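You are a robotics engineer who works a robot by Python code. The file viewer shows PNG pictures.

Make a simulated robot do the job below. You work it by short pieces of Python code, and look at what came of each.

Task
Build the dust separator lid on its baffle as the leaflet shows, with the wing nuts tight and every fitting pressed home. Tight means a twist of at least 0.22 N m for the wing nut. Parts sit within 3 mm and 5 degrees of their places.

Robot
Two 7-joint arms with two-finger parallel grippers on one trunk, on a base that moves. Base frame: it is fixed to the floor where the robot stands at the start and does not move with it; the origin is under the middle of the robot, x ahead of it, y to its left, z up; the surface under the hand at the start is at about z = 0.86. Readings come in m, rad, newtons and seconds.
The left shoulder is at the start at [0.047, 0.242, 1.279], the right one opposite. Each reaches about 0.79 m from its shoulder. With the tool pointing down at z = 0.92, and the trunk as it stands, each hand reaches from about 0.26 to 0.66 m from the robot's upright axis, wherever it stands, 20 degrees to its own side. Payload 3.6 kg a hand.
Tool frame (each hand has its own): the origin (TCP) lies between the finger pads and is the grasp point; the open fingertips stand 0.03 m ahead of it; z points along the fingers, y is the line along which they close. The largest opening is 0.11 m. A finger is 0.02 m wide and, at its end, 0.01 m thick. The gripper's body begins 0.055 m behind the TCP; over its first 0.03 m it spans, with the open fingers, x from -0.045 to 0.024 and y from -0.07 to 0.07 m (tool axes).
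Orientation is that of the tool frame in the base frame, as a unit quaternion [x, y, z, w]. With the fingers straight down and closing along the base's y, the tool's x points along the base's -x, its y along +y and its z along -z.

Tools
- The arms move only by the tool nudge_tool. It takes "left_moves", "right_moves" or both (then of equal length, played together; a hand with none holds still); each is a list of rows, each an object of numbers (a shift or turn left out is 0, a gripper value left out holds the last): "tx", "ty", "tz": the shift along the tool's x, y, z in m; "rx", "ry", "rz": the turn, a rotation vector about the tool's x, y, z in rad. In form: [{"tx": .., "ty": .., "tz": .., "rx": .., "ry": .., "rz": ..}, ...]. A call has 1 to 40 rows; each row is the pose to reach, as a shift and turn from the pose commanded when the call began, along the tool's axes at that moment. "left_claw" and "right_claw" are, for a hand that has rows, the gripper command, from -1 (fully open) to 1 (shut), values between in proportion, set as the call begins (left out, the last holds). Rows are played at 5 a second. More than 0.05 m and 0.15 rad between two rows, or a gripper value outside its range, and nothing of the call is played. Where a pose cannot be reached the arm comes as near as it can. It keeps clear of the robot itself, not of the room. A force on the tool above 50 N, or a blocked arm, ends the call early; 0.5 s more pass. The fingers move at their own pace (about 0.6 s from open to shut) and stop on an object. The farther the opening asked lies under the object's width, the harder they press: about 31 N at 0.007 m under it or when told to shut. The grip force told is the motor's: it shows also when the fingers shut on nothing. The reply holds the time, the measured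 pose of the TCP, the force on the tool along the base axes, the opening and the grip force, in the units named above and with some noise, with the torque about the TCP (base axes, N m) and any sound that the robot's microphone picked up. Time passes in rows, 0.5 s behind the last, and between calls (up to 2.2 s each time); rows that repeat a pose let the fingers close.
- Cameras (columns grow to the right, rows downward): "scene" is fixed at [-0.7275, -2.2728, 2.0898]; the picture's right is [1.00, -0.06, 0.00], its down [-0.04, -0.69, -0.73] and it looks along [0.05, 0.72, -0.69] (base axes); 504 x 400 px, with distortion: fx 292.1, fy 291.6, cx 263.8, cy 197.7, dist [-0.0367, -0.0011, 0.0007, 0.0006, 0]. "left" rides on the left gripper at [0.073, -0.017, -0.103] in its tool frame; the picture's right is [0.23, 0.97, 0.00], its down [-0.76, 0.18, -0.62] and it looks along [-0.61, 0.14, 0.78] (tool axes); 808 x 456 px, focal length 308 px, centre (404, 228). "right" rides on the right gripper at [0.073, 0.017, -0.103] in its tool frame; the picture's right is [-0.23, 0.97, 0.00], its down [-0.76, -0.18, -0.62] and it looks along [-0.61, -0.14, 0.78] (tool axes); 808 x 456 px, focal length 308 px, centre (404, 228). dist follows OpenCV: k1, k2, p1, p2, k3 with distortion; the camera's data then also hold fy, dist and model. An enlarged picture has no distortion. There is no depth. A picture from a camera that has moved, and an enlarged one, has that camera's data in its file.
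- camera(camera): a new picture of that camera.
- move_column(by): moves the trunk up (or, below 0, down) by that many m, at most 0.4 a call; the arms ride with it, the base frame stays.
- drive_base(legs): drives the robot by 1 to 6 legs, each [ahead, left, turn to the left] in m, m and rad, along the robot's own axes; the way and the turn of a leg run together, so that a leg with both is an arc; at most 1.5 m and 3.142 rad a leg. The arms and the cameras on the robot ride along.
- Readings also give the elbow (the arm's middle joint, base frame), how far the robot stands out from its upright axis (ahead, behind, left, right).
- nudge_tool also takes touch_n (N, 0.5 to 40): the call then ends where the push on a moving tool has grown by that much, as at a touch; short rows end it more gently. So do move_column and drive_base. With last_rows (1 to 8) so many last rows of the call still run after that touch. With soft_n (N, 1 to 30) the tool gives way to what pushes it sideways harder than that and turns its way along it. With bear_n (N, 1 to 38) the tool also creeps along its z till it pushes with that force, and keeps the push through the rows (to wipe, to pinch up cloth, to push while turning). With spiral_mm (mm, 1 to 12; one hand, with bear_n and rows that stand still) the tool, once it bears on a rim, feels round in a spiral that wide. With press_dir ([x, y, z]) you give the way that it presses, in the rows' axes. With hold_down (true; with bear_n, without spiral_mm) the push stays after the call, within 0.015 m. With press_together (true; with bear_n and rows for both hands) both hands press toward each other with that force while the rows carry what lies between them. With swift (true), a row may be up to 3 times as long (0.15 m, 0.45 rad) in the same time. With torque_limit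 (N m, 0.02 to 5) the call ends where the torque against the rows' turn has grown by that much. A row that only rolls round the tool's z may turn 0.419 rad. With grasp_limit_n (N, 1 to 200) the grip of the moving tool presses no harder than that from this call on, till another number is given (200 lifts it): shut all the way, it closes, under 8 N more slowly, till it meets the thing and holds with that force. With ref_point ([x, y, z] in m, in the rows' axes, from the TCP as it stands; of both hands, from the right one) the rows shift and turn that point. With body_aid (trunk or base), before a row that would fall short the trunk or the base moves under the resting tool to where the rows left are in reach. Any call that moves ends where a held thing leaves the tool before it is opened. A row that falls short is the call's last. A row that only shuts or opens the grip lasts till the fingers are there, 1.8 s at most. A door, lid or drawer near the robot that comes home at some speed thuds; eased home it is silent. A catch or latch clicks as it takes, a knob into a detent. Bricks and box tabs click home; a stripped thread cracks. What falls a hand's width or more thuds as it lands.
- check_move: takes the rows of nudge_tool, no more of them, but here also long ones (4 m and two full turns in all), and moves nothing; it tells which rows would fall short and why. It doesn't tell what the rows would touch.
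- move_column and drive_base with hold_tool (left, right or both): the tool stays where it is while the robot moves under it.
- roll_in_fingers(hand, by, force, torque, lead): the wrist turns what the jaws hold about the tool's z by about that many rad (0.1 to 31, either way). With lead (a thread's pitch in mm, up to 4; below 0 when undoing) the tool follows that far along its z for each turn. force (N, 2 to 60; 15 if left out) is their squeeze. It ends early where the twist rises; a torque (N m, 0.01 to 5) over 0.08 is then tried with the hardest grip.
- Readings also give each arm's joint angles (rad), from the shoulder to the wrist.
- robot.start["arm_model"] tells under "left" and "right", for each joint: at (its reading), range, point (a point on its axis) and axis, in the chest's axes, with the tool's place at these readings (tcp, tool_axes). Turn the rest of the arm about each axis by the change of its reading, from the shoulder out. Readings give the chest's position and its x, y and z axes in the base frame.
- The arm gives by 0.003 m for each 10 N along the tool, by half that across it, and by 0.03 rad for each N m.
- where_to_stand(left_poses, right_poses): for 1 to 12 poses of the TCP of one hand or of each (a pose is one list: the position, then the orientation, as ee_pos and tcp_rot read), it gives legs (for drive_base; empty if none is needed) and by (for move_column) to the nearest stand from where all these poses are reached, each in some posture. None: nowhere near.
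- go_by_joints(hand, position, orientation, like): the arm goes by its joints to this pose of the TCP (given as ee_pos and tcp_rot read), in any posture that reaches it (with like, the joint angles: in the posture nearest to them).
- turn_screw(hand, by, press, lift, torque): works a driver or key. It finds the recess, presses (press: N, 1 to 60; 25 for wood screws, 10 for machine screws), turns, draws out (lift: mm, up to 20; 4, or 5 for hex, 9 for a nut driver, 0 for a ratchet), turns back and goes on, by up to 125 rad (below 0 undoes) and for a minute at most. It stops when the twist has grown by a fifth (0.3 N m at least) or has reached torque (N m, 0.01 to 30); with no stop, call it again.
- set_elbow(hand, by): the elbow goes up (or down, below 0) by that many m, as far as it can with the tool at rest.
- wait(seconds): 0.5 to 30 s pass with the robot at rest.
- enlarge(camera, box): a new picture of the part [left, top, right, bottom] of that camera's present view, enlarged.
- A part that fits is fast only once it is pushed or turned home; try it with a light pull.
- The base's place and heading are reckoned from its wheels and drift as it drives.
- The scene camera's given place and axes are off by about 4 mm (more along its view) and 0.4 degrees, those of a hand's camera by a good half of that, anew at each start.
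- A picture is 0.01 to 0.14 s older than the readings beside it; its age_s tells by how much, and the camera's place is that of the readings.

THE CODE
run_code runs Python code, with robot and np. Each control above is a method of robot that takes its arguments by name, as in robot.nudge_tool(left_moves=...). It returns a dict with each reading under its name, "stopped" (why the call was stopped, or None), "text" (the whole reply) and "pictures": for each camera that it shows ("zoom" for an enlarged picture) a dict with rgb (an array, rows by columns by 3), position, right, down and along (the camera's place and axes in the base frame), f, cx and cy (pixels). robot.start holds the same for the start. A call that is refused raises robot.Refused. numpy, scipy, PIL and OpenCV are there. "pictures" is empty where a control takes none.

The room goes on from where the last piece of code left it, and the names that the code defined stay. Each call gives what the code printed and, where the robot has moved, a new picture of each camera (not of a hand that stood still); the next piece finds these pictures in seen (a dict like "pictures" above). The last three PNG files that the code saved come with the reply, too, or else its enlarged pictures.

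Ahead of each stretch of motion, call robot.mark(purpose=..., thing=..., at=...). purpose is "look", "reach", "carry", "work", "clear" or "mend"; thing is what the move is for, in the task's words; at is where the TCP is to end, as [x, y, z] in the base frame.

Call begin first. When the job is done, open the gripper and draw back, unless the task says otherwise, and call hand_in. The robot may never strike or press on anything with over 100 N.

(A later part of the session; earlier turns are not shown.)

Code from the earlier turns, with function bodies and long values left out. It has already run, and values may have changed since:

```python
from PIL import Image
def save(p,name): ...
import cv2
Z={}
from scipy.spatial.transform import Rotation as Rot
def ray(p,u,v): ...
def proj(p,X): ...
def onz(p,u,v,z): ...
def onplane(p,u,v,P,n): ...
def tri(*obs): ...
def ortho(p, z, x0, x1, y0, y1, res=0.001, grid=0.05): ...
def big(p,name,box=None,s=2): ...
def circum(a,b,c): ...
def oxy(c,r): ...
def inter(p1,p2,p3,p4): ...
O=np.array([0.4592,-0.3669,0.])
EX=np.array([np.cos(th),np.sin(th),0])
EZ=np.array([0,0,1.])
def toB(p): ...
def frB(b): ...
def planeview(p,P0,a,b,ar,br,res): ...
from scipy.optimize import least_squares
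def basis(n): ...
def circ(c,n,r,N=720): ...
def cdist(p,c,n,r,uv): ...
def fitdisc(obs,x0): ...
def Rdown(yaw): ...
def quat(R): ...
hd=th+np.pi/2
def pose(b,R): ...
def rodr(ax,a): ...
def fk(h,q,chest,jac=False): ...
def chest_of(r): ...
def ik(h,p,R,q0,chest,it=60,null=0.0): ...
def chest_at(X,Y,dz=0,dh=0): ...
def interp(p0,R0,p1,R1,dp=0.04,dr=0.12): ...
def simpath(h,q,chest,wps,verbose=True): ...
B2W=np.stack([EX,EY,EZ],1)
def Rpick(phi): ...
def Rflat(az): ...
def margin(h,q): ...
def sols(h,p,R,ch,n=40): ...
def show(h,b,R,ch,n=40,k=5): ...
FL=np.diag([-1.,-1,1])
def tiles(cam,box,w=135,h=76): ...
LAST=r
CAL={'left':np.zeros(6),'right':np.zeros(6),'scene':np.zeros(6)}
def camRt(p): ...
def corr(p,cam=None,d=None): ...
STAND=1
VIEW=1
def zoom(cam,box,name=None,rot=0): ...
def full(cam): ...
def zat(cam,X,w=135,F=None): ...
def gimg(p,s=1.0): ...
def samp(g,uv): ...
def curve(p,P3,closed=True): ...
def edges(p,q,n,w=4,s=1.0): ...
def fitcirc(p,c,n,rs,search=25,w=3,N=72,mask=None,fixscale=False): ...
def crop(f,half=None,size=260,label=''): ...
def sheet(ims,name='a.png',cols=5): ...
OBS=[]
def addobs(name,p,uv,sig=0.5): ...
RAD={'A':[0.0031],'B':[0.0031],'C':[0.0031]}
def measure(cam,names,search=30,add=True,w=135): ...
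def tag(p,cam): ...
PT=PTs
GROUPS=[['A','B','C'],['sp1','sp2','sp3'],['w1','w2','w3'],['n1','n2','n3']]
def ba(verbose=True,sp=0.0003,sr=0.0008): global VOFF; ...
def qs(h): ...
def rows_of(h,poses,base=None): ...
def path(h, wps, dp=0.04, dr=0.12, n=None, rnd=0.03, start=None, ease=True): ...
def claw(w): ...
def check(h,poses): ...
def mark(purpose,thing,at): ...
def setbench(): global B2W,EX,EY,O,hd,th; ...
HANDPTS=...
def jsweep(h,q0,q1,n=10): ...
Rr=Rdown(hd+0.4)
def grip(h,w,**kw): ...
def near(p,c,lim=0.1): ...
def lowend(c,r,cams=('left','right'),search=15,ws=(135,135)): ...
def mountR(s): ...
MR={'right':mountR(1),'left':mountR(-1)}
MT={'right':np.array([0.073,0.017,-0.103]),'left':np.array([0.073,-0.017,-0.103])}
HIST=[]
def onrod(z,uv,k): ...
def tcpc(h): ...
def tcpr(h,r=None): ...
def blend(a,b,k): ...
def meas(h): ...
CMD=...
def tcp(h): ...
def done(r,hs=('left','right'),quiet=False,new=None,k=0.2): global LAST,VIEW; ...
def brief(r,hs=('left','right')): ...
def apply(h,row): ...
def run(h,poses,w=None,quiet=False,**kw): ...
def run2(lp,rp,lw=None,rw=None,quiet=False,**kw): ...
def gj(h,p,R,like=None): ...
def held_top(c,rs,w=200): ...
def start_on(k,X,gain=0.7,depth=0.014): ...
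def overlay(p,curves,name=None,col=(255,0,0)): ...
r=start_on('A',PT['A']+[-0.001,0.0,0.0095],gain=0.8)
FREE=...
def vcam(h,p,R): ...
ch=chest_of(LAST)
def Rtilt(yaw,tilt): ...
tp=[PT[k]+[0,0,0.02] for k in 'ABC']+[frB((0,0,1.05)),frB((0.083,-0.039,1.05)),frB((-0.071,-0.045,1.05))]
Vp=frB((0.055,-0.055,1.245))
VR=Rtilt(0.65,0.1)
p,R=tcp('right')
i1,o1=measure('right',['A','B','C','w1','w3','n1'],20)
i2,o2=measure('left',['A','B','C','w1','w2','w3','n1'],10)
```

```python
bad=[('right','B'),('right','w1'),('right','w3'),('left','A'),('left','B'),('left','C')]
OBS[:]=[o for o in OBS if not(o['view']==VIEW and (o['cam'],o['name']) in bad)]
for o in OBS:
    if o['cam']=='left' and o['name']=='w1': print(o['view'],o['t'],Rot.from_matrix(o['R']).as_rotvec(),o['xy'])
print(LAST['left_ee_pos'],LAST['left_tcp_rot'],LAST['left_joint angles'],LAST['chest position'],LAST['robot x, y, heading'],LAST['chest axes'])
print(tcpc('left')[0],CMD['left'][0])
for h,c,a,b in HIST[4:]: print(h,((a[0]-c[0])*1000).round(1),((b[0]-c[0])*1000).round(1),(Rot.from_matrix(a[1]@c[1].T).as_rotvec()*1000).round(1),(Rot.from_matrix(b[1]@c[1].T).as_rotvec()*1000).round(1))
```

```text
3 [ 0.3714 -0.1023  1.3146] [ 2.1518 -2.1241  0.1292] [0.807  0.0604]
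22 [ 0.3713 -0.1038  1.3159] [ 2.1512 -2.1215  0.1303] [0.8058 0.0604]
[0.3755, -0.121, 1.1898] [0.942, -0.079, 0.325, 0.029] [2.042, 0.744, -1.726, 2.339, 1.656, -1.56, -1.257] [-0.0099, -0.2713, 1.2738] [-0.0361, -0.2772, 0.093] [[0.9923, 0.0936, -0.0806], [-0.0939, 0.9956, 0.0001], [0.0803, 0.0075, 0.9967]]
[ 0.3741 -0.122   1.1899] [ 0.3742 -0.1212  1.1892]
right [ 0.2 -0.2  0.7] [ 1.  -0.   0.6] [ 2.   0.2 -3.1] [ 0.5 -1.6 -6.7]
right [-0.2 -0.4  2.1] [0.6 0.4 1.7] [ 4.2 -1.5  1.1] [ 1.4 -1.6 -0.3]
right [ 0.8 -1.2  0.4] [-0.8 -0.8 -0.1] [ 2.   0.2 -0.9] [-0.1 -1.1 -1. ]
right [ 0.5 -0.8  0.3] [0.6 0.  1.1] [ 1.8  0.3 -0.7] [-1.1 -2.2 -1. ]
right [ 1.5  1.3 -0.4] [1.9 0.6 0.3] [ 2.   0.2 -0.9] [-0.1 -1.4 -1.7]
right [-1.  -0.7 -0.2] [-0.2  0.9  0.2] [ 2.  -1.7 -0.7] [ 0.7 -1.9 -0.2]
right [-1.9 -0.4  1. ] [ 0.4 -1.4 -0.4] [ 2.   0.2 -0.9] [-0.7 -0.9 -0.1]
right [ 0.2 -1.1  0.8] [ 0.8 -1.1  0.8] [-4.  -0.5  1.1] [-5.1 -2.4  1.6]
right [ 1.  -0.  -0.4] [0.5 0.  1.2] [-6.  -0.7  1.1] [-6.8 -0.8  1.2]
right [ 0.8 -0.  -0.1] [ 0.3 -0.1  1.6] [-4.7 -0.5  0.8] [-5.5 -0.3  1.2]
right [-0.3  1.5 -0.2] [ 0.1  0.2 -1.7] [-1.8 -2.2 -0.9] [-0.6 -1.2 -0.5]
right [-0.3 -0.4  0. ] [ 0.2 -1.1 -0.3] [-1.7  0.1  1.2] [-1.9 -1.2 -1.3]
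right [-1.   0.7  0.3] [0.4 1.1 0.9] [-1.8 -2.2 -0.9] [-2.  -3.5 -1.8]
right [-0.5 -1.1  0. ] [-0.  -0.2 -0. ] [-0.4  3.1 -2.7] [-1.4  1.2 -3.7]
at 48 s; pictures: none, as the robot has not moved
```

```python
FROZEN={}
def campose(cam,z):
    if cam=='scene': return camRt(z)
    if cam in FROZEN: return FROZEN[cam]
    Rc,t=camRt(z); R=Rc@MR[cam].T; m=blend(tcpr(cam),(t-R@MT[cam],R),0.5)
    c=CMD[cam]
    if np.linalg.norm(c[0]-m[0])<0.003 and Rot.from_matrix(c[1].T@m[1]).magnitude()<0.008: m=blend(m,c,0.5)
    return m[1]@MR[cam],m[0]+m[1]@MT[cam]
def zoom(cam,box,name=None,rot=0):
    z=dict(robot.enlarge(camera=cam,box=[int(b) for b in box])['pictures']['zoom']); z['cam']=cam; z['stand']=STAND; z['view']=VIEW; z['raw']=campose(cam,z)
    if name:
        im=Image.fromarray(z['rgb'].astype(np.uint8)); (im.rotate(rot,expand=True) if rot else im).save(name)
    return corr(z)
def full(cam):
    z=dict(robot.camera(camera=cam)['pictures'][cam]); z['cam']=cam; z['stand']=STAND; z['view']=VIEW; z['raw']=campose(cam,z); return corr(z)
def fitrod(p,c,search=20):
    c2=proj(p,c); q,nn=curve(p,circ(c,EZ,0.003,36)); ins=np.vstack([proj(p,circ(c,EZ,r,n)) for r,n in((0.0026,24),(0.0018,12),(0.0008,6))]); g=gimg(p,1.0)
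    o=np.arange(-search,search+0.1,1.0); D=np.stack(np.meshgrid(o,o),-1).reshape(-1,2); U=q[None]+D[:,None]
    e=np.sqrt(np.linalg.norm(samp(g,U+1.5*nn)-samp(g,U-1.5*nn),axis=-1)).mean(1); v=samp(g,ins[None]+D[:,None]).std(1).mean(-1)
    sh=D[(e/(v+1.5)).argmax()]; return fitcirc(p,onz(p,*(c2+sh),c[2]),EZ,[0.003],0,w=2,fixscale=True)
def measure(cam,names,search=30,add=True,w=135,quiet=False):
    F=full(cam); ims=[];out={}
    for k in names:
        u,v=proj(F,PT[k])
        if not(0<u<808 and 0<v<456): print(k,'out of view'); continue
        z=zat(cam,PT[k],w,F); f=fitrod(z,PT[k],search) if k in('A','B','C') else fitcirc(z,PT[k],EZ,RAD[k],search); out[k]=f; f['X']=onz(z,*f['uv'],PT[k][2])
        if not quiet: print(cam,k,'px',(f['uv']-proj(z,PT[k])).round(1),'r',(f['r']*1000).round(2),'inl %.2f'%f['inl'],'d mm',((f['X']-PT[k])[:2]*1000).round(2))
        if add and f['inl']>0.55: addobs(k,z,f['uv'])
        ims.append(crop(f,label=cam[0]+' '+k))
    return ims,out
OBS[:]=[o for o in OBS if o['view']!=VIEW]
i1,o1=measure('right',['A','B','C','n1'],20)
i2,o2=measure('left',['A','B','C','w1','w2','w3','n1'],20)
sheet(i1+i2,cols=6)
ba(verbose=['A','B','C','w1','n1'],sp=0.0007,sr=0.0015); setbench(); print(VOFF[('right',VIEW)]*1000,VOFF[('left',VIEW)]*1000)
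```

```text
right A px [4.7 0.3] r [3.] inl 1.00 d mm [-0.13  0.7 ]
right B px [-0.3 -2.5] r [3.] inl 0.75 d mm [-0.6 -0.3]
right C px [ 3.3 -4.3] r [3.] inl 0.82 d mm [-1.02  0.5 ]
right n1 px [ 5.6 -2.9] r [8.01 4.29] inl 0.53 d mm [-0.79  1.15]
left A px [ 4.8 -0.8] r [3.] inl 0.93 d mm [ 0.15 -0.95]
left B px [11.9 -2.6] r [3.] inl 0.89 d mm [ 0.62 -2.17]
left C px [9.  3.3] r [3.] inl 0.96 d mm [-0.46 -1.94]
left w1 px [3.3 2.2] r [12.04  4.25] inl 1.00 d mm [-0.6  -1.07]
left w2 px [2.6 2.7] r [12.04  4.25] inl 1.00 d mm [-0.78 -0.91]
left w3 px [4.  2.7] r [11.99  4.3 ] inl 1.00 d mm [-0.74 -1.38]
left n1 px [4.3 2.5] r [7.99 4.27] inl 0.84 d mm [-0.66 -1.41]
left [-1.   0.8  0.3 -1.4  4.9 -1.7] sd [0.5 0.8 1.6 1.1 1.  1.6]
right [-0.3 -1.2 -1.6  1.3 -4.3 -1.4] sd [0.7 0.9 1.7 1.2 1.2 1.4]
stands {0: array([ 0.0008, -0.0028, -0.0044])}
A [ 0.367  -0.3721  1.0302] sd [0.7 0.5 1.7]
B [ 0.5238 -0.3066  1.0302] sd [0.8 0.5 1.7]
C [ 0.4906 -0.4581  1.0302] sd [0.8 0.6 1.7]
n1 [ 0.4186 -0.609   0.878 ] sd [0.9 0.8 1.8]
w1 [ 0.3356 -0.5857  0.8701] sd [0.9 0.7 1.8]
rms 0.35 bad []
max view offs [0.648  1.4354 0.7895 1.055  1.1535 3.4382]
O [ 0.4589 -0.3718  0.    ] R 0.09195528224684207 th -99.8316462972777
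[-0.5233  0.2884 -0.7876 -1.055   0.8338 -2.2122] [-0.5892  0.4281 -0.3251 -0.6419  0.2855 -3.4382]
at 48 s; pictures: a.png
```

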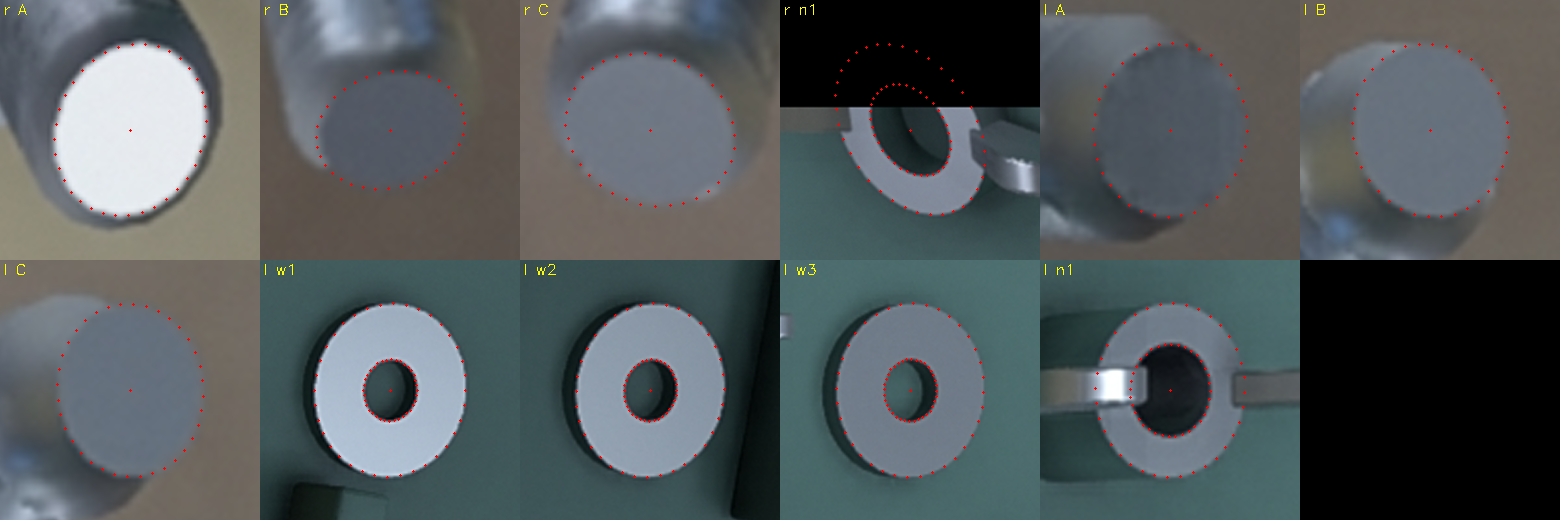

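```python
for k in ['A','B','C','w1','w2','w3','n1']:
    a=[o for o in OBS if o['cam']=='left' and o['name']==k and o['view']==3][0]; b=[o for o in OBS if o['cam']=='left' and o['name']==k and o['view']==VIEW][0]
    print(k,a['xy'],((b['xy']-a['xy'])*1000).round(2))
os,=[[o for o in OBS if o['view']==VIEW]]
for o in os:
    d=CAL[o['cam']]+VOFF[(o['cam'],o['view'])]; R=o['R']@Rot.from_rotvec(d[3:]).as_matrix(); t=o['t']+o['R']@d[:3]; c=R.T@(PT[o['name']]-t); print(o['cam'],o['name'],((c[:2]/c[2]-o['xy'])*c[2]*1000).round(2))
```

```text
A [0.7025 0.0021] [-2.09 -1.05]
B [ 0.5292 -0.509 ] [ 0.71 -0.89]
C [ 0.9434 -0.3685] [-0.86  1.23]
w1 [0.807  0.0604] [-1.27 -0.06]
w2 [0.9407 0.1635] [-1.44 -0.18]
w3 [ 0.9448 -0.0866] [-1.24  0.14]
n1 [ 0.8673 -0.1021] [-1.18  0.17]
right A [-0.03 -0.03]
right B [0.03 0.04]
right C [0.02 0.02]
left A [0.07 0.02]
left B [-0.07  0.09]
left C [ 0.02 -0.16]
left w1 [-0.04 -0.07]
left w2 [-0.19  0.05]
left w3 [0.08 0.09]
left n1 [ 0.07 -0.02]
at 48 s; pictures: none, as the robot has not moved
```

```python
for o in OBS:
    if o['name'] in 'ABC' and o['view']<VIEW: o['name']+='0'
for k in 'ABC': PT[k+'0']=PT[k].copy()
GROUPS[0]=['A','B','C','A0','B0','C0']
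ba(verbose=['A','B','C','A0','B0','C0','w1','n1'],sp=0.0007,sr=0.0015); setbench(); print(VOFF[('right',VIEW)]*1000,VOFF[('left',VIEW)]*1000)
def freeze(cam):
    o=[o for o in OBS if o['cam']==cam and o['view']==VIEW][0]; d=VOFF[(cam,VIEW)]
    FROZEN[cam]=(o['R']@Rot.from_rotvec(d[3:]).as_matrix(),o['t']+o['R']@d[:3])
freeze('right'); freeze('left')
# general model fit on edges
def fitmodel(views,model,x0,ws=(12,8,5,3,3),prior=None,scale=0.001):
    x=np.array(x0,float)
    for w in ws:
        data=[]
        for p in views:
            for j,(C,vis) in enumerate(model(x,p)):
                q,n=curve(p,C); off,G=edges(p,q,n,w,1.5 if w>5 else 1.0); ok=vis&(G>2.5)
                if 'mask' in p:
                    H,W=p['rgb'].shape[:2]; qi=np.clip(q,0,[W-1,H-1]).astype(int); ok&=p['mask'][qi[:,1],qi[:,0]]
                if ok.any(): data.append((p,j,ok,(q+off[:,None]*n)[ok],n[ok]))
        def f(x,split=False):
            r=[]; cache={}
            for p,j,ok,e,n in data:
                if id(p) not in cache: cache[id(p)]=model(x,p)
                r.append(((proj(p,cache[id(p)][j][0][ok])-e)*n).sum(1))
            if split: return r
            if prior is not None: r.append(prior(x))
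            return np.concatenate(r)
        s=least_squares(f,x,x_scale=scale,loss='cauchy',f_scale=max(0.5,w/6)); x=s.x
    rs=f(x,True); st={}
    for (p,j,ok,e,n),r in zip(data,rs): st.setdefault(j,[]).extend(np.abs(r)<1.0)
    return x,{j:(len(v),round(float(np.mean(v)),2)) for j,v in st.items()},np.sqrt(np.diag(np.linalg.pinv(s.jac.T@s.jac)))
def drawmodel(p,model,x,step=2):
    return overlay(p,[C[vis][::step] for C,vis in model(x,p) if vis.any()])
HOLES={'A':(0.092,-80,0.005),'B':(0.092,145,0.005),'C':(0.092,30,0.005),'c':(0,0,0.0255),'in':(0.092,-25,0.0255),'pl':(0.084,-148,0.0165)}
def disc_curves(c,R,Rad,t,p,holes=HOLES,N=240):
    # c: centre of the top face; R: disc axes (leaflet x, y, normal)
    n=R[:,2]; cam=p['position']; out=[]; top=(cam-c)@n>0; bot=(cam-c)@n<-t
    for face,facing in((0,top),(1,bot)):
        C=circ(c-face*t*n,n,Rad,N); rad=C-(c-face*t*n); out.append((C,facing|(((cam-C)*rad).sum(1)>0)))
    for k,(r,a,hr) in holes.items():
        hc=c+R@np.array([r*np.cos(np.radians(a)),r*np.sin(np.radians(a)),0])-(0 if top else t*n); M=48 if hr<0.01 else 90
        out.append((circ(hc,n,hr,M),np.full(M,bool(top or bot))))
    return out
def rackR(a,lean=0,yaw=0):
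    # normal +X; leaflet azimuth a (deg) points up
    up=np.radians(a); n=np.array([1.,0,0]); e_up=EZ; e2=np.cross(n,e_up)
    x=np.cos(up)*e_up-np.sin(up)*e2; y=np.sin(up)*e_up+np.cos(up)*e2
    return B2W@Rot.from_euler('yz',[lean,yaw]).as_matrix()@np.stack([x,y,n],1)
def rackmodel(x,p): return disc_curves(frB(x[:3]),rackR(x[3]*1000,x[4],x[5]),x[6],x[7],p)
FR=full('right'); FLf=full('left')
x0=[-0.2275,0.012,1.009,0.195,0,0,0.1355,0.012]
zr=zoom('right',[490,80,808,260]); zl=zoom('left',[160,0,540,230]); zs=tag(Z['s_disc'],'scene')
Image.fromarray(drawmodel(zr,rackmodel,np.array(x0))).save('a.png'); Image.fromarray(drawmodel(zl,rackmodel,np.array(x0))).save('b.png')
```

```text
left [-1.1  0.7  0.5 -1.1  5.3 -1.9] sd [0.5 0.8 1.6 1.1 1.  1.5]
right [-0.1 -1.2 -1.4  1.5 -4.6 -1.4] sd [0.7 0.9 1.7 1.2 1.2 1.3]
stands {0: array([ 0.0005, -0.0028, -0.0033])}
A [ 0.3673 -0.3719  1.0301] sd [0.8 0.6 1.7]
A0 [ 0.3668 -0.3721  1.03  ] sd [0.7 0.5 1.7]
B [ 0.5241 -0.307   1.03  ] sd [0.8 0.6 1.7]
B0 [ 0.5236 -0.3064  1.03  ] sd [0.8 0.5 1.7]
C [ 0.4905 -0.4581  1.03  ] sd [0.9 0.7 1.7]
C0 [ 0.4907 -0.458   1.03  ] sd [0.8 0.6 1.7]
n1 [ 0.4186 -0.6089  0.8779] sd [0.9 0.7 1.8]
w1 [ 0.3356 -0.5857  0.8698] sd [0.9 0.7 1.8]
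rms 0.17 bad []
max view offs [0.6681 1.4165 0.7667 0.7106 0.9867 1.6789]
O [ 0.4591 -0.3719  0.    ] R 0.09178816735048802 th -100.03250919820668
[-0.4053  0.3401 -0.2344 -0.7106 -0.708   0.2599] [-0.4102 -0.1007  0.239  -0.4256  0.1923 -1.3892]
at 48 s; pictures: a.png, b.png
```

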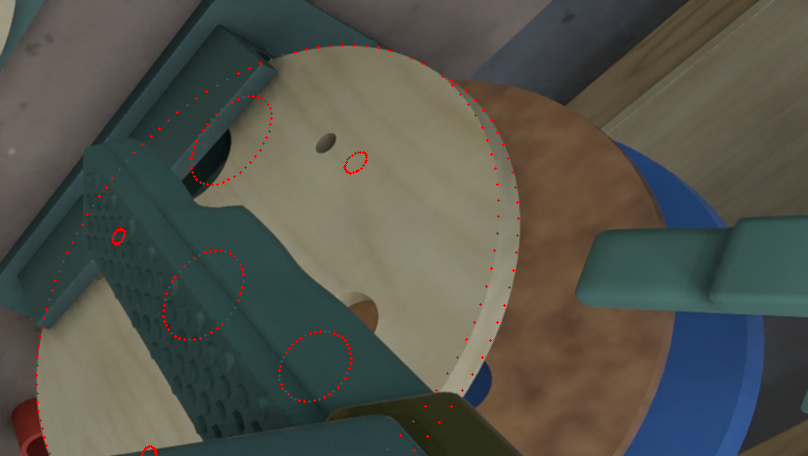

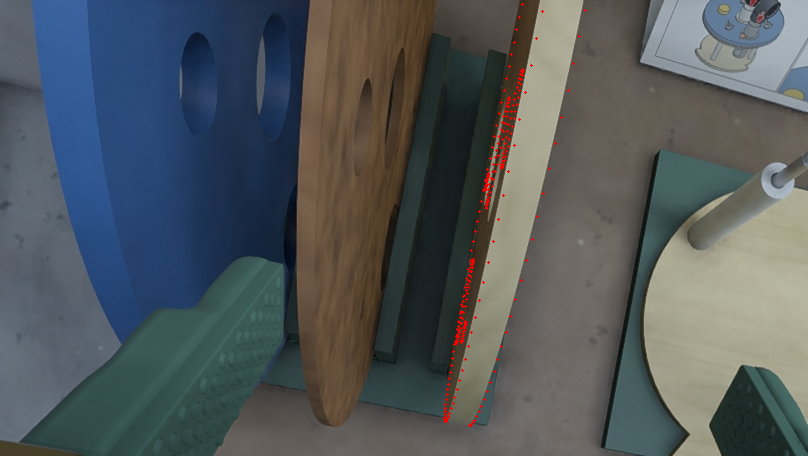

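```python
hA=toB(onplane(zr,326,143,frB((-0.2285,0,0)),EX))-[-0.2285,0.012,1.009]; a=np.degrees(np.arctan2(-hA[1],hA[2])); print('hole A',hA,np.linalg.norm(hA),'top azimuth',280-a)
def freemask(p,F,poly):
    H,W=p['rgb'].shape[:2]; m=np.zeros((H,W),np.uint8); q=(poly-[404,228])/307.5*p['f']+[p['cx'],p['cy']]
    cv2.fillPoly(m,[q.round().astype(np.int32)],1); return cv2.erode(m,np.ones((9,9),np.uint8)).astype(bool)
FREEL=np.array([(0,0),(808,0),(808,456),(697,388),(650,315),(635,300),(575,235),(530,183),(520,183),(502,215),(537,294),(245,245),(290,180),(290,130),(262,128),(215,162),(150,222),(105,238),(73,290),(0,400)],np.float32)
zr['mask']=freemask(zr,FR,FREE); zl['mask']=freemask(zl,FLf,FREEL)
def hide_rack(cs):
    return [(C,v&(C[:,2]>0.965)) for C,v in cs]
def rackmodel(x,p):
    cs=hide_rack(disc_curves(frB(x[:3]),rackR(x[3]*1000,x[4],x[5]),x[6],x[7],p))
    if p['cam']=='left': cs=cs[:2]+[(C,v&False) for C,v in cs[2:]]
    return cs
x0=np.array([-0.2285,0.012,1.009,(280-a)/1000,0,0.003,0.1355,0.012])
xw,st,sd=fitmodel([zr,zl],rackmodel,x0); print(xw,st,sd)
Image.fromarray(np.vstack([drawmodel(zr,rackmodel,xw),drawmodel(zl,rackmodel,xw)])).save('a.png')
```

```text
hole A [ 0.     -0.0892 -0.016 ] 0.0906507193102364 top azimuth 179.84113111692534
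[-0.2289  0.0135  1.0088  0.1803  0.0006  0.0056  0.1369  0.0121] {0: (121, 1.0), 1: (105, 0.91), 2: (48, 1.0), 7: (30, 0.73)} [0.0002 0.0001 0.0001 0.0001 0.0012 0.001  0.0001 0.0001]
at 48 s; pictures: a.png
```

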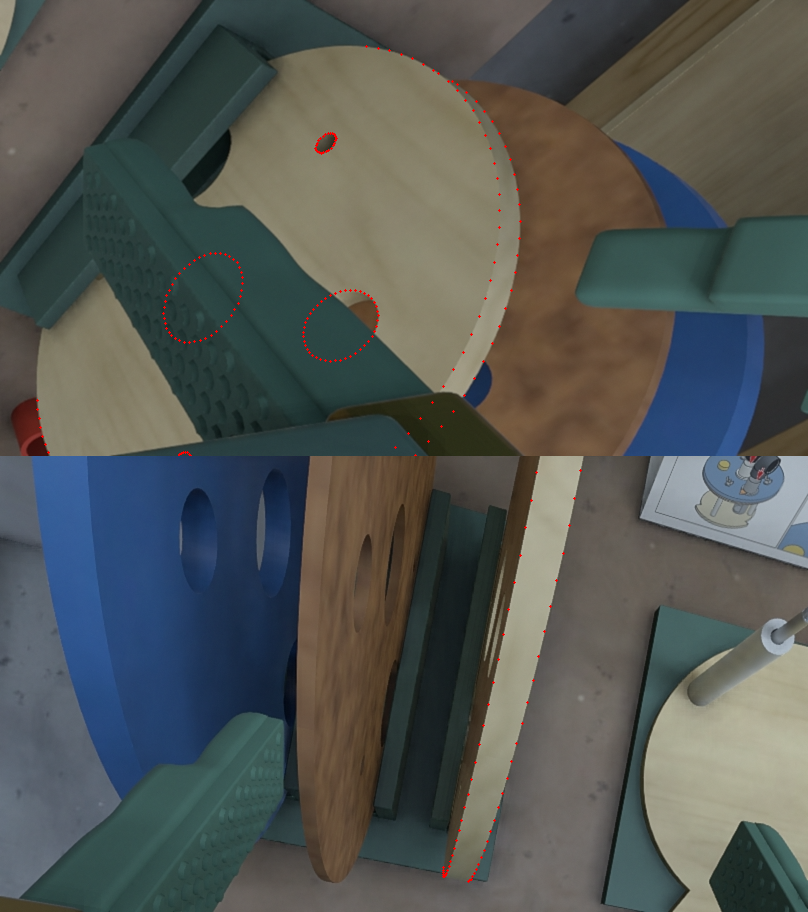

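```python
def rackmodel2(x,p):
    cs=hide_rack(disc_curves(frB(x[:3]),rackR(x[3]*1000,x[4],x[5]),x[6],x[7],p))
    if p['cam']=='right':
        cs=[(C,v&(C[:,2]>1.06)&(toB2(C)[:,1]<0.0)) for C,v in cs[:2]]+[(C,v&False) for C,v in cs[2:]]
    return cs
def toB2(C): return (C-O)@B2W
zl2=zoom('left',[160,0,420,230]); zl2['mask']=freemask(zl2,FLf,FREEL)
pri=lambda x:np.array([x[4]/0.003,(x[5]-0.0055)/0.002,(x[1]-0.0135)/0.002])
xg,st,sd=fitmodel([zr,zl2],rackmodel2,[-0.2905,0.0135,1.021,0.180,0,0.0055,0.149,0.005],ws=(8,5,3,3),prior=pri); print(xg,st,sd)
xb,st,sd=fitmodel([zr,zl2],rackmodel2,[-0.346,0.0135,1.021,0.180,0,0.0055,0.149,0.012],ws=(12,8,5,3,3),prior=pri); print(xb,st,sd)
ims=[]
for p in (zr,zl2):
    ims.append(overlay(p,[C[v][::2] for x in (xg,xb) for C,v in rackmodel2(x,p) if v.any()]))
Image.fromarray(np.vstack(ims)).save('a.png')
```

```text
[-0.2902  0.0128  1.0222  0.1794  0.0004  0.0047  0.1493  0.005 ] {0: (73, 0.92), 1: (68, 1.0), 2: (48, 0.46), 5: (77, 1.0), 7: (81, 0.69)} [0.0001 0.0003 0.0003 0.0002 0.0007 0.0007 0.0004 0.0001]
[-0.3444  0.0122  1.0226  0.1795 -0.0005  0.0054  0.1489  0.012 ] {0: (38, 1.0), 1: (42, 0.95), 5: (79, 0.97), 7: (69, 0.43)} [0.0001 0.0002 0.0004 0.0001 0.001  0.0014 0.0004 0.0001]
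at 48 s; pictures: a.png
```

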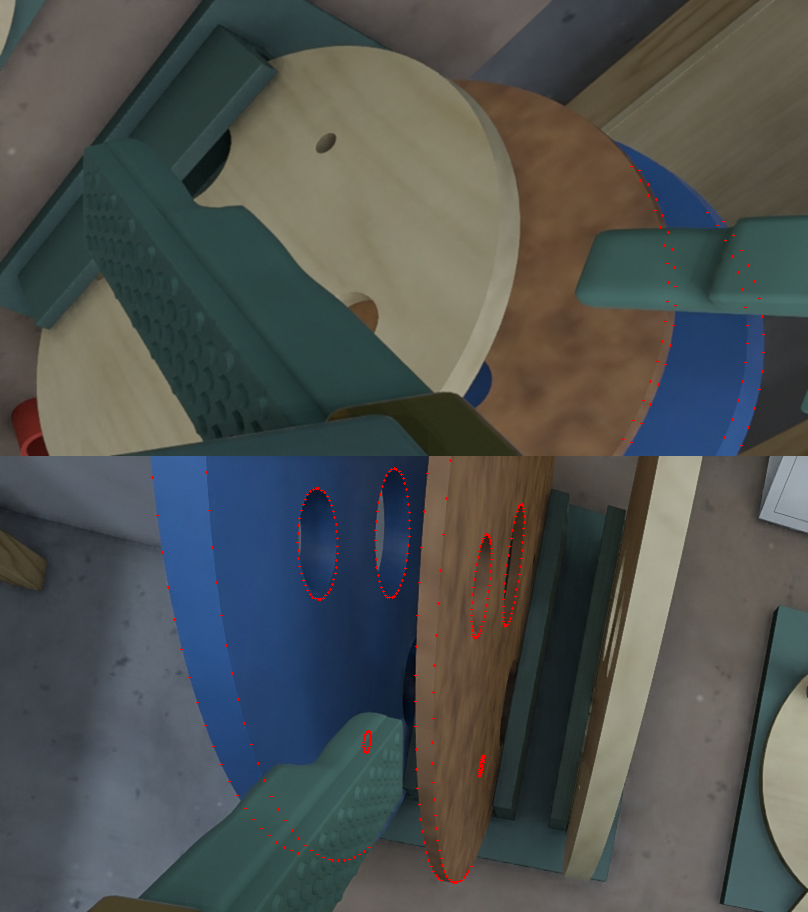

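```python
print('wall near top',toB(onplane(zr,277,70,frB((-0.2275,0,0)),EX)),'far top',toB(onplane(zr,50,328,frB((-0.2275,0,0)),EX)),'near foot',toB(onplane(zr,220,27,frB((-0.2185,0,0)),EX)))
def rack_grasp(x,phi,r):
    Rk=B2W@Rot.from_euler('yz',[0,0.0053]).as_matrix(); c=frB(x[:3])-x[7]/2*Rk[:,0]
    Rg=Rk@B2W.T@Rpick(phi)@FL; return c-r*Rg[:,2],Rg,c
def held(pt,Rt,c,Rdisc): return Rt.T@(c-pt),Rt.T@Rdisc      # disc pose in the tool
def tool_for(H,c,Rdisc): Rt=Rdisc@H[1].T; return c-Rt@H[0],Rt
phiW=np.radians(52); gW,RgW,cW=rack_grasp(xw,phiW,0.117)
Rrack=rackR(xw[3]*1000,0,0.0053); HW=held(gW,RgW,frB(xw[:3]),Rrack); print(HW)
def tiltpose(H,beta,cb,R0):
    Rdisc=Rot.from_rotvec(beta*Rot.from_matrix(B2W@R0.T).as_rotvec()).as_matrix()@R0
    return tool_for(H,frB(cb),Rdisc)
def disc_way(H,x,R0,zend):
    X0,Y0,z0=x[:3]
    return [tiltpose(H,0,(X0,Y0,z0+0.10),R0),tiltpose(H,0.25,(X0+0.045,Y0-0.005,z0+0.145),R0),tiltpose(H,0.5,(X0*0.58,0.004,1.165),R0),tiltpose(H,0.78,(X0*0.3,0,1.14),R0),tiltpose(H,1,(-0.01,0,zend+0.04),R0),tiltpose(H,1,(0,0,zend),R0)]
def clear_report(H,poses,Rad,t,obst):
    for p,R in poses:
        c=p+R@H[0]; Rdv=R@H[1]; D=np.vstack([circ(c-f*t*Rdv[:,2],Rdv[:,2],r,72) for f in(0,1) for r in np.linspace(0.02,Rad,14)])
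        Hp=p+np.vstack([HANDPTS[2:],[[x,y,z] for x in(-0.05,0.05) for y in(-0.05,0.05) for z in(-0.12,-0.19)]])@R.T
        print('c',toB(c).round(3),' '.join('%s %.3f/%.3f'%(k,np.sqrt(((D[:,None]-Q[None])**2).sum(-1).min()),np.sqrt(((Hp[:,None]-Q[None])**2).sum(-1).min())) for k,Q in obst.items()))
def discpts(x): return np.vstack([circ(frB(x[:3]),EX,r,72) for r in np.linspace(0.02,x[6],14)])
rods=np.vstack([PT[k]-[0,0,d] for k in 'ABC' for d in(0,0.02,0.04)])
rackp=np.array([frB((X_,Y_,0.95)) for X_ in np.arange(-0.365,-0.215,0.01) for Y_ in np.arange(-0.09,0.12,0.01)])
pr,Rr_=tcp('right'); rh=pr+HANDPTS@Rr_.T
wayW=disc_way(HW,xw,Rrack,1.05)
ps=path('left',wayW,dp=0.03,dr=0.09,start=(gW,RgW)); print(len(ps))
clear_report(HW,ps[::2]+[tool_for(HW,frB((0,0,0.994)),B2W)],0.137,0.012,dict(gask=discpts(xg),rods=rods,rack=rackp,rh=rh))
ch=chest_of(LAST)
simpath('left',qs('left'),ch,[('pre',gW-0.065*RgW[:,2],RgW),('g',gW,RgW)]+[('w%d'%i,*w) for i,w in enumerate(wayW)]+[('down',*tool_for(HW,frB((0,0,0.994)),B2W))]);
```

```text
wall near top [-0.2275 -0.0866  0.928 ] far top [-0.2275  0.111   0.9301] near foot [-0.2185 -0.0854  0.8727]
(array([-0.   ,  0.006,  0.117]), array([[-0.7907,  0.6122,  0.    ],
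       [ 0.    , -0.    ,  1.    ],
       [ 0.6122,  0.7907,  0.    ]]))
24
c [-0.229  0.014  1.025] gask 0.049/0.030 rods 0.154/0.200 rack 0.004/0.157 rh 0.244/0.179
c [-0.229  0.014  1.082] gask 0.049/0.061 rods 0.154/0.226 rack 0.004/0.211 rh 0.227/0.167
c [-0.215  0.012  1.121] gask 0.057/0.081 rods 0.125/0.250 rack 0.036/0.240 rh 0.215/0.156
c [-0.195  0.01   1.141] gask 0.070/0.085 rods 0.083/0.267 rack 0.080/0.245 rh 0.210/0.153
c [-0.174  0.008  1.155] gask 0.084/0.087 rods 0.042/0.279 rack 0.127/0.243 rh 0.184/0.155
c [-0.152  0.006  1.16 ] gask 0.093/0.083 rods 0.021/0.282 rack 0.171/0.232 rh 0.156/0.156
c [-0.129  0.004  1.163] gask 0.093/0.070 rods 0.047/0.282 rack 0.208/0.218 rh 0.128/0.152
c [-0.103  0.002  1.153] gask 0.082/0.059 rods 0.059/0.251 rack 0.224/0.194 rh 0.110/0.147
c [-0.078  0.001  1.144] gask 0.084/0.070 rods 0.059/0.215 rack 0.224/0.177 rh 0.098/0.138
c [-0.051  0.     1.125] gask 0.104/0.058 rods 0.053/0.174 rack 0.200/0.140 rh 0.100/0.127
c [-0.022  0.     1.1  ] gask 0.131/0.067 rods 0.051/0.134 rack 0.162/0.116 rh 0.116/0.122
c [-0.002  0.     1.06 ] gask 0.151/0.086 rods 0.018/0.115 rack 0.130/0.094 rh 0.155/0.137
c [0.    0.    0.994] gask 0.153/0.088 rods 0.004/0.116 rack 0.094/0.047 rh 0.221/0.187
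pre      err 0.000 marg 0.02 q [ 1.79  0.77 -1.86  2.49  1.03 -1.62 -1.  ] elbow [-0.51 -0.34  1.3 ] wrist [-0.23 -0.28  1.24]
g        err 0.000 marg 0.13 q [ 1.68  0.7  -1.89  2.27  0.87 -1.46 -1.1 ] elbow [-0.5  -0.32  1.27] wrist [-0.23 -0.23  1.2 ]
w0       err 0.000 marg 0.21 q [ 1.93  0.72 -1.77  2.3   1.23 -1.49 -1.2 ] elbow [-0.5  -0.34  1.34] wrist [-0.23 -0.23  1.3 ]
w1       err 0.000 marg 0.20 q [ 1.89  0.83 -1.63  2.31  1.24 -1.22 -1.15] elbow [-0.52 -0.36  1.33] wrist [-0.26 -0.23  1.33]
w2       err 0.000 marg 0.17 q [ 1.69  0.87 -1.53  2.34  1.   -0.98 -0.92] elbow [-0.53 -0.37  1.28] wrist [-0.27 -0.24  1.29]
w3       err 0.000 marg 0.16 q [ 1.2   0.79 -1.37  2.33  0.4  -0.78 -0.56] elbow [-0.51 -0.37  1.17] wrist [-0.25 -0.24  1.2 ]
w4       err 0.000 marg 0.23 q [ 0.67  0.55 -1.19  2.12 -0.21 -0.5  -0.37] elbow [-0.44 -0.4   1.05] wrist [-0.2  -0.24  1.08]
w5       err 0.000 marg 0.44 q [ 0.55  0.5  -1.16  2.02 -0.37 -0.39 -0.38] elbow [-0.41 -0.42  1.02] wrist [-0.19 -0.24  1.04]
down     err 0.000 marg 0.57 q [ 0.38  0.42 -1.04  1.86 -0.61 -0.17 -0.41] elbow [-0.38 -0.46  1.  ] wrist [-0.19 -0.24  0.99]
at 48 s; pictures: none, as the robot has not moved
```

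```python
del FROZEN['left']
pm,Rm,_=rack_grasp(xw,np.radians(42),0.2); pn,Rn,_=rack_grasp(xw,np.radians(49),0.16)
mark('reach','wooden disc',gW)
ps=path('left',[(pm,Rm)],dp=0.01,dr=0.03); ps+=path('left',[(pn,Rn),(gW,RgW)],dp=0.02,dr=0.06,start=ps[-1],rnd=0.02); print(len(ps))
check('left',ps)
run('left',ps,w=0.04); print(gW)
```

```text
11
check: every row is in reach
left pos [ 0.4215 -0.1275  1.0809] B [-0.2341 -0.0796  1.0809] -cmd [-0.7 -0.2  0. ] [-1.  0. -1.] F [0.0, -1.0, 0.7] M [0.02, -0.01, 0.01] w 0.0402 grip 0.0 q [ 1.66  0.71 -1.86  2.28  0.87 -1.47 -1.12]
t 51.1 stopped None 
[ 0.4225 -0.1273  1.0809]
at 51 s; pictures: scene, left
```

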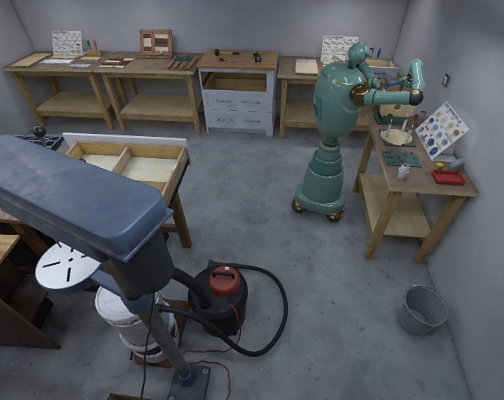

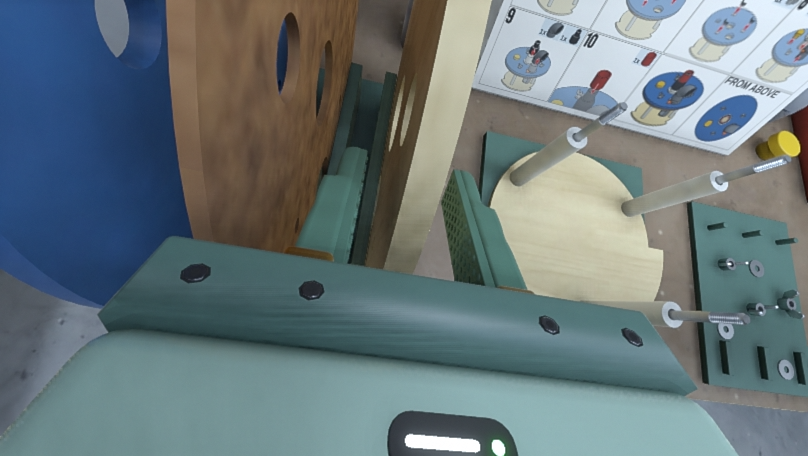

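```python
grip('left',0.0)
mark('carry','wooden disc',wayW[0][0])
run('left',path('left',[wayW[0]],dp=0.02)+[wayW[0]])
F=full('right'); p,R=tcp('left'); c=p+R@HW[0]
Image.fromarray(overlay(F,[C[v][::2] for C,v in disc_curves(c,R@HW[1],0.137,0.012,F) if v.any()])).save('a.png')
```

```text
left pos [ 0.4224 -0.1267  1.0809] B [-0.235  -0.0788  1.0809] -cmd [0.1 0.5 0. ] [-0. -0.  0.] F [-0.3, 0.1, 0.7] M [0.02, -0.01, 0.02] w 0.012 grip 30.5 q [ 1.66  0.71 -1.86  2.27  0.87 -1.47 -1.12]
t 51.9 stopped None 
left pos [ 0.4225 -0.1266  1.1808] B [-0.2351 -0.0788  1.1808] -cmd [ 0.   0.7 -0.1] [0. 4. 1.] F [0.2, -0.4, -3.8] M [0.09, 0.34, -0.01] w 0.012 grip 31.2 q [ 1.9   0.73 -1.73  2.31  1.24 -1.52 -1.21]
t 54.0 stopped None
at 54 s; pictures: scene, left, a.png
```

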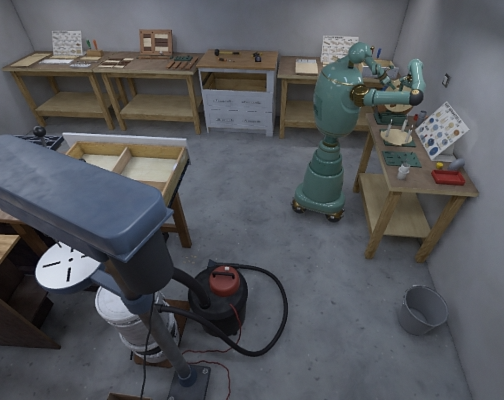

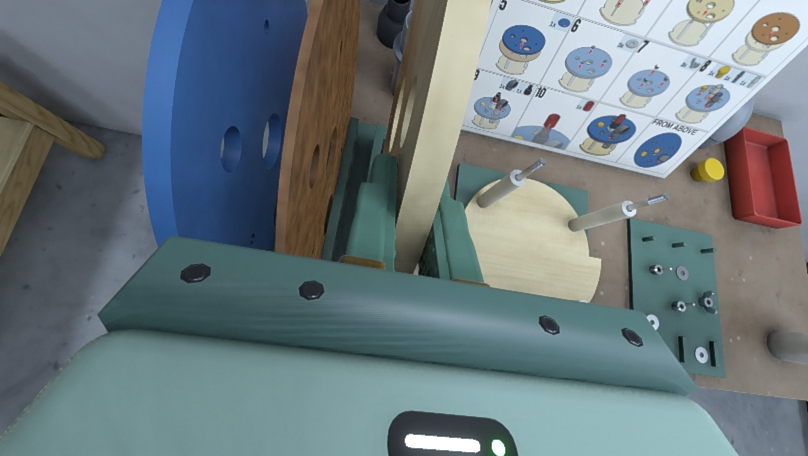

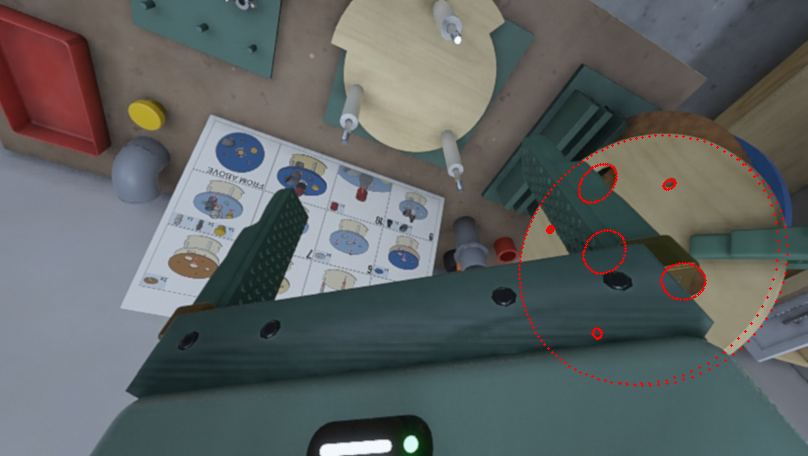

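```python
i1,o1=measure('right',['A','B','C'],8,add=False)
def disc_way(H,x,R0,zend):
    X0,Y0,z0=x[:3]
    return [tiltpose(H,0,(X0,Y0,z0+0.10),R0),tiltpose(H,0.25,(X0+0.04,Y0-0.005,1.168),R0),tiltpose(H,0.5,(X0*0.58,0.004,1.178),R0),tiltpose(H,0.78,(X0*0.3,0,1.145),R0),tiltpose(H,1,(-0.01,0,zend+0.04),R0),tiltpose(H,1,(0,0,zend),R0)]
wayW=disc_way(HW,xw,Rrack,1.056)
ps=path('left',wayW[1:],dp=0.03,dr=0.09); ps+=[ps[-1]]
check('left',ps)
mark('carry','wooden disc',ps[-1][0])
run('left',ps)
F=full('right'); p,R=tcp('left'); c=p+R@HW[0]
Image.fromarray(overlay(F,[C[v][::2] for C,v in disc_curves(c,R@HW[1],0.137,0.012,F) if v.any()])).save('a.png')
```

```text
right A px [ 1.2 -7.4] r [3.] inl 1.00 d mm [-0.94 -0.18]
right B px [ 1.4 -3.5] r [3.] inl 0.76 d mm [-0.95 -0.05]
right C px [ 0.  -4.3] r [3.] inl 0.79 d mm [-0.88 -0.1 ]
check: every row is in reach
left pos [ 0.3809 -0.2853  1.0494] B [-0.0716 -0.0921  1.0494] -cmd [ 0.4 -0.1 -0.6] [ 4.  3. -1.] F [-0.8, 0.2, -3.6] M [0.33, 0.33, -0.01] w 0.012 grip 30.9 q [ 0.57  0.5  -1.16  2.04 -0.32 -0.42 -0.41]
t 59.0 stopped None
at 59 s; pictures: scene, left, a.png
```

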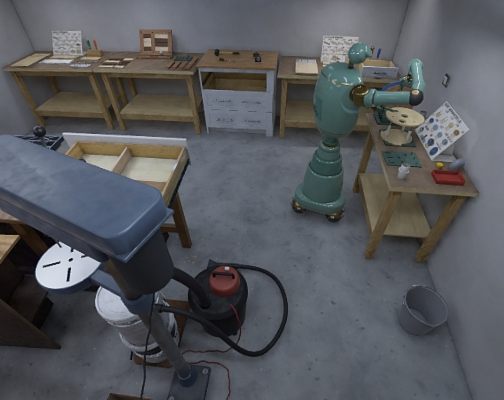

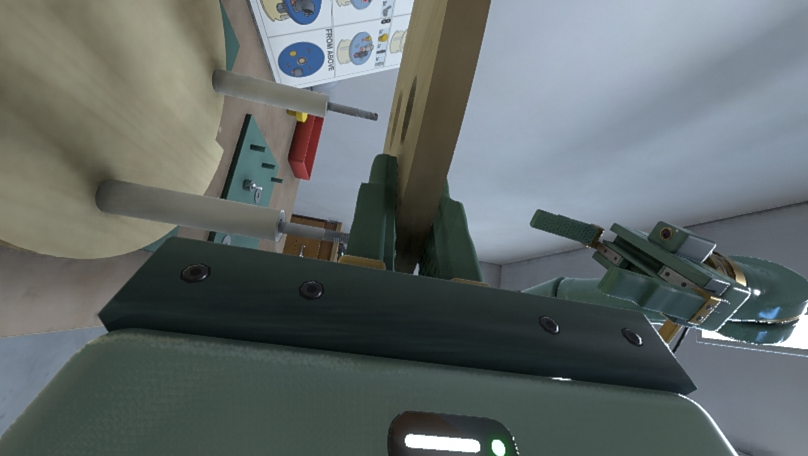

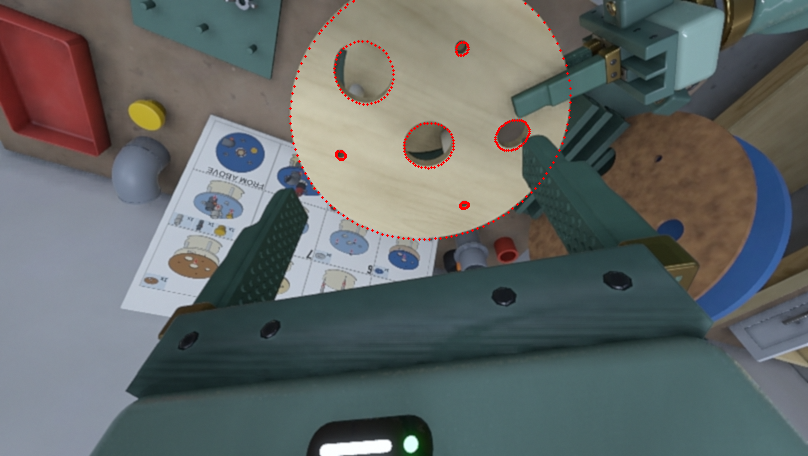

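```python
def gray(p): 
    g=cv2.cvtColor(p['rgb'].astype(np.uint8),cv2.COLOR_RGB2GRAY).astype(np.float32); g=cv2.GaussianBlur(g,(0,0),0.8); b=cv2.GaussianBlur(g,(0,0),8)
    return np.clip(128+150*(g-b)/(b+10),0,255).astype(np.uint8)
def depthpt(p,u,v):
    X=onz(p,u,v,0.866); b=toB(X)
    if b[1]>0.2 and -0.17<b[0]<0.45:
        n=B2W@np.array([0,-0.7,0.7]); Y=onplane(p,u,v,frB((0,0.2,0.866)),n)
        if -0.16<toB(Y)[0]<0.3: return Y
    return X
def register(ref,polys,cam='right'):
    FROZEN[cam]=ref['raw']; cur=full(cam); m=np.zeros((456,808),np.uint8)
    for P_ in polys: cv2.fillPoly(m,[np.int32(P_)],255)
    g0,g1=gray(ref),gray(cur); p0=cv2.goodFeaturesToTrack(g0,200,0.05,6,mask=m)
    p1,st,err=cv2.calcOpticalFlowPyrLK(g0,g1,p0,None,winSize=(13,13),maxLevel=2,criteria=(3,50,0.001)); k=st[:,0]>0; p0=p0[k,0]+0.5;p1=p1[k,0]+0.5
    X=np.array([depthpt(ref,*u) for u in p0]); R,t=ref['raw']
    def f(d):
        q=corr(dict(cur,raw=(R@Rot.from_rotvec(d[3:]).as_matrix(),t+R@d[:3]))); return np.r_[((proj(q,X)-p1)/0.1).ravel(),d[:3]/0.001,d[3:]/0.002]
    s=least_squares(f,np.zeros(6),x_scale=0.001,loss='soft_l1'); d=s.x; FROZEN[cam]=(R@Rot.from_rotvec(d[3:]).as_matrix(),t+R@d[:3])
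    print('register n',len(X),'flow',np.median(p1-p0,0).round(2),'d',(d*1000).round(2),'res px',(np.median(np.abs(s.fun[:-6]))*0.1).round(3))
STATIC=[[(5,5),(280,5),(280,160),(262,185),(220,225),(160,300),(120,300),(5,170)],[(315,225),(400,252),(440,250),(440,258),(290,285)]]
REFR=FR
register(REFR,STATIC)
def flatR(x): return B2W@Rot.from_rotvec(x[3:6]).as_matrix()
def mk_flat(Rad,t,nh=6):
    def model(x,p):
        H=dict(HOLES); 
        for k in 'ABC': H[k]=(H[k][0],H[k][1],x[6])
        for k,j in (('c',7),('in',8),('pl',9)): H[k]=(H[k][0],H[k][1],x[j])
        cs=disc_curves(frB(x[:3]),flatR(x),Rad,t,p,H)
        if p['cam']=='right': cs[1]=(cs[1][0],cs[1][1]&False)
        return cs[:2+nh]
    return model
def disc_views(c):
    F=full('right'); vs=[zat('right',np.r_[PT[k][:2],c[2]],135,F) for k in 'ABC']+[zoom('right',[280,0,580,169]),zoom('right',[280,100,580,269])]
    for v in vs: v['mask']=freemask(v,F,FREE)
    return vs
def fit_flat(Rad,t,H,nh=4):
    p,R=tcp('left'); c=p+R@H[0]; x0=np.r_[toB(c),Rot.from_matrix(B2W.T@R@H[1]).as_rotvec(),0.005,0.0255,0.0255,0.0165]
    vs=disc_views(c); model=mk_flat(Rad,t,nh)
    x,st,sd=fitmodel(vs[3:],model,x0,ws=(10,6,3),prior=lambda x:(x-x0)/0.003)
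    x,st,sd=fitmodel(vs,model,x,ws=(8,4,3,3),prior=lambda x:(x-x0)/0.003)
    print('disc',x[:3],'rot mrad',(x[3:6]*1000).round(1),'radii',x[6:],st,'sd',(sd[:6]*1000).round(2))
    for k in 'ABC':
        r,a,_=HOLES[k]; hb=frB(x[:3])+flatR(x)@np.array([r*np.cos(np.radians(a)),r*np.sin(np.radians(a)),-t]); print(k,'hole underside - rod tip mm',((hb-PT[k])@B2W*1000).round(2))
    ims=[drawmodel(v,model,x,2) for v in vs]; Image.fromarray(np.vstack([np.hstack([i[78:378,254:554] for i in ims[:3]])[:,:808],ims[3],ims[4]])).save('a.png')
    return x
xd=fit_flat(0.137,0.012,HW)
```

```text
register n 45 flow [ 0.07 -0.21] d [-0.49  1.16  0.47  1.37  0.16  0.59] res px 0.034
disc [0.001  0.0002 1.0547] rot mrad [-5.2  4.6  3.1] radii [0.0051 0.0255 0.0255 0.0165] {2: (96, 1.0), 0: (281, 0.96), 3: (96, 1.0), 4: (144, 1.0), 5: (196, 1.0)} sd [0.02 0.03 0.05 0.59 0.39 0.27]
A hole underside - rod tip mm [ 1.29 -0.01 13.04]
B hole underside - rod tip mm [ 0.63  0.   12.74]
C hole underside - rod tip mm [ 1.04  0.49 12.07]
at 59 s; pictures: a.png
```

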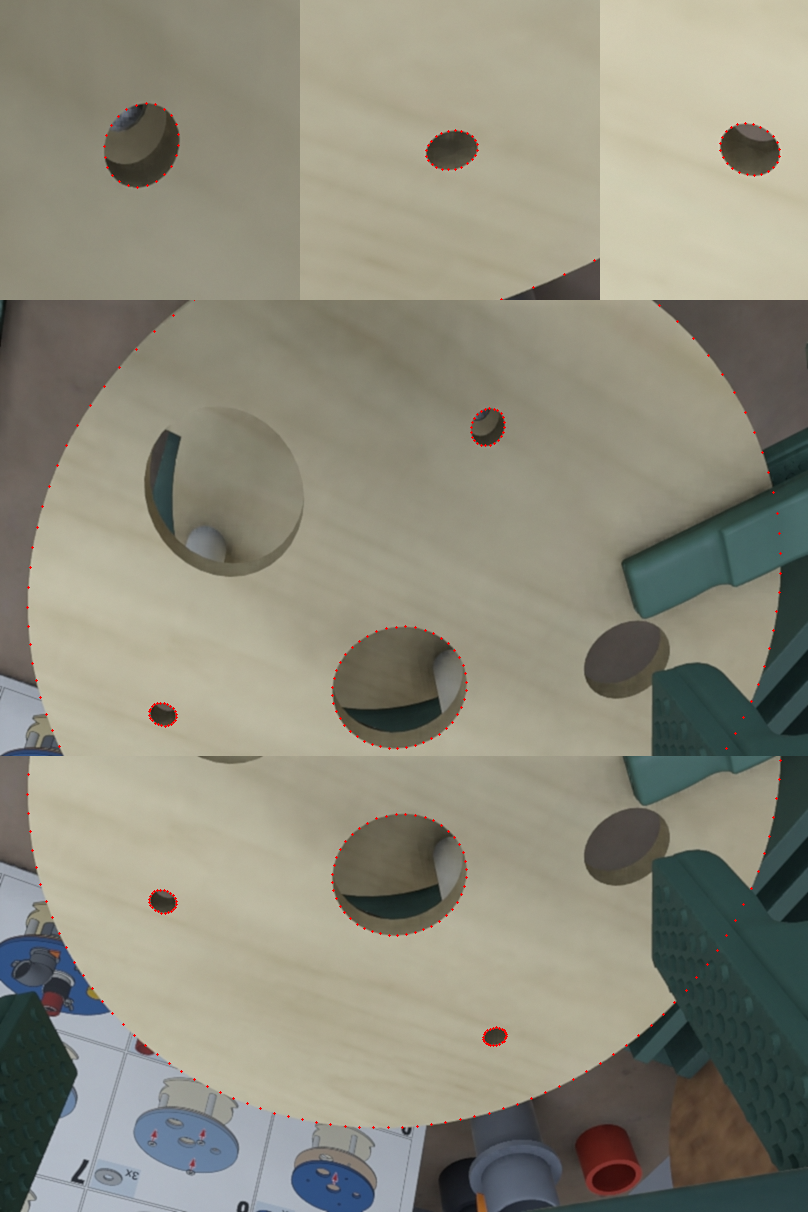

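```python
p,R=tcp('left'); HW2=held(p,R,frB(xd[:3]),flatR(xd))
def lower(H,zs): return [tool_for(H,frB((0,0,z)),B2W) for z in zs]
ps=lower(HW2,[1.051,1.047,1.044,1.040,1.036,1.032,1.028])
mark('carry','wooden disc',tool_for(HW2,frB((0,0,0.994)),B2W)[0])
r=run('left',ps,touch_n=4)
register(REFR,STATIC); xd=fit_flat(0.137,0.012,HW2)
```

```text
left pos [ 0.3808 -0.2836  1.0233] B [-0.0733 -0.0925  1.0233] -cmd [0.  0.4 0.9] [-0.  2.  3.] F [-0.3, 0.1, -3.9] M [0.34, 0.3, 0.0] w 0.012 grip 30.8 q [ 0.47  0.48 -1.1   1.97 -0.45 -0.3  -0.42]
t 60.8 stopped None 
register n 45 flow [ 0.06 -0.24] d [-0.45  1.1   0.55  1.17  0.03  0.56] res px 0.038
disc [-0.0013 -0.0004  1.0288] rot mrad [ 1.7 -2.2  3. ] radii [0.0051 0.0255 0.0255 0.0165] {0: (283, 0.98), 2: (87, 0.92), 3: (96, 0.99), 5: (213, 1.0), 4: (144, 1.0)} sd [0.02 0.03 0.06 0.64 0.44 0.28]
A hole underside - rod tip mm [ -0.94  -0.59 -13.36]
B hole underside - rod tip mm [ -1.58  -0.57 -13.29]
C hole underside - rod tip mm [ -1.17  -0.1  -12.96]
at 61 s; pictures: scene, left, a.png
```

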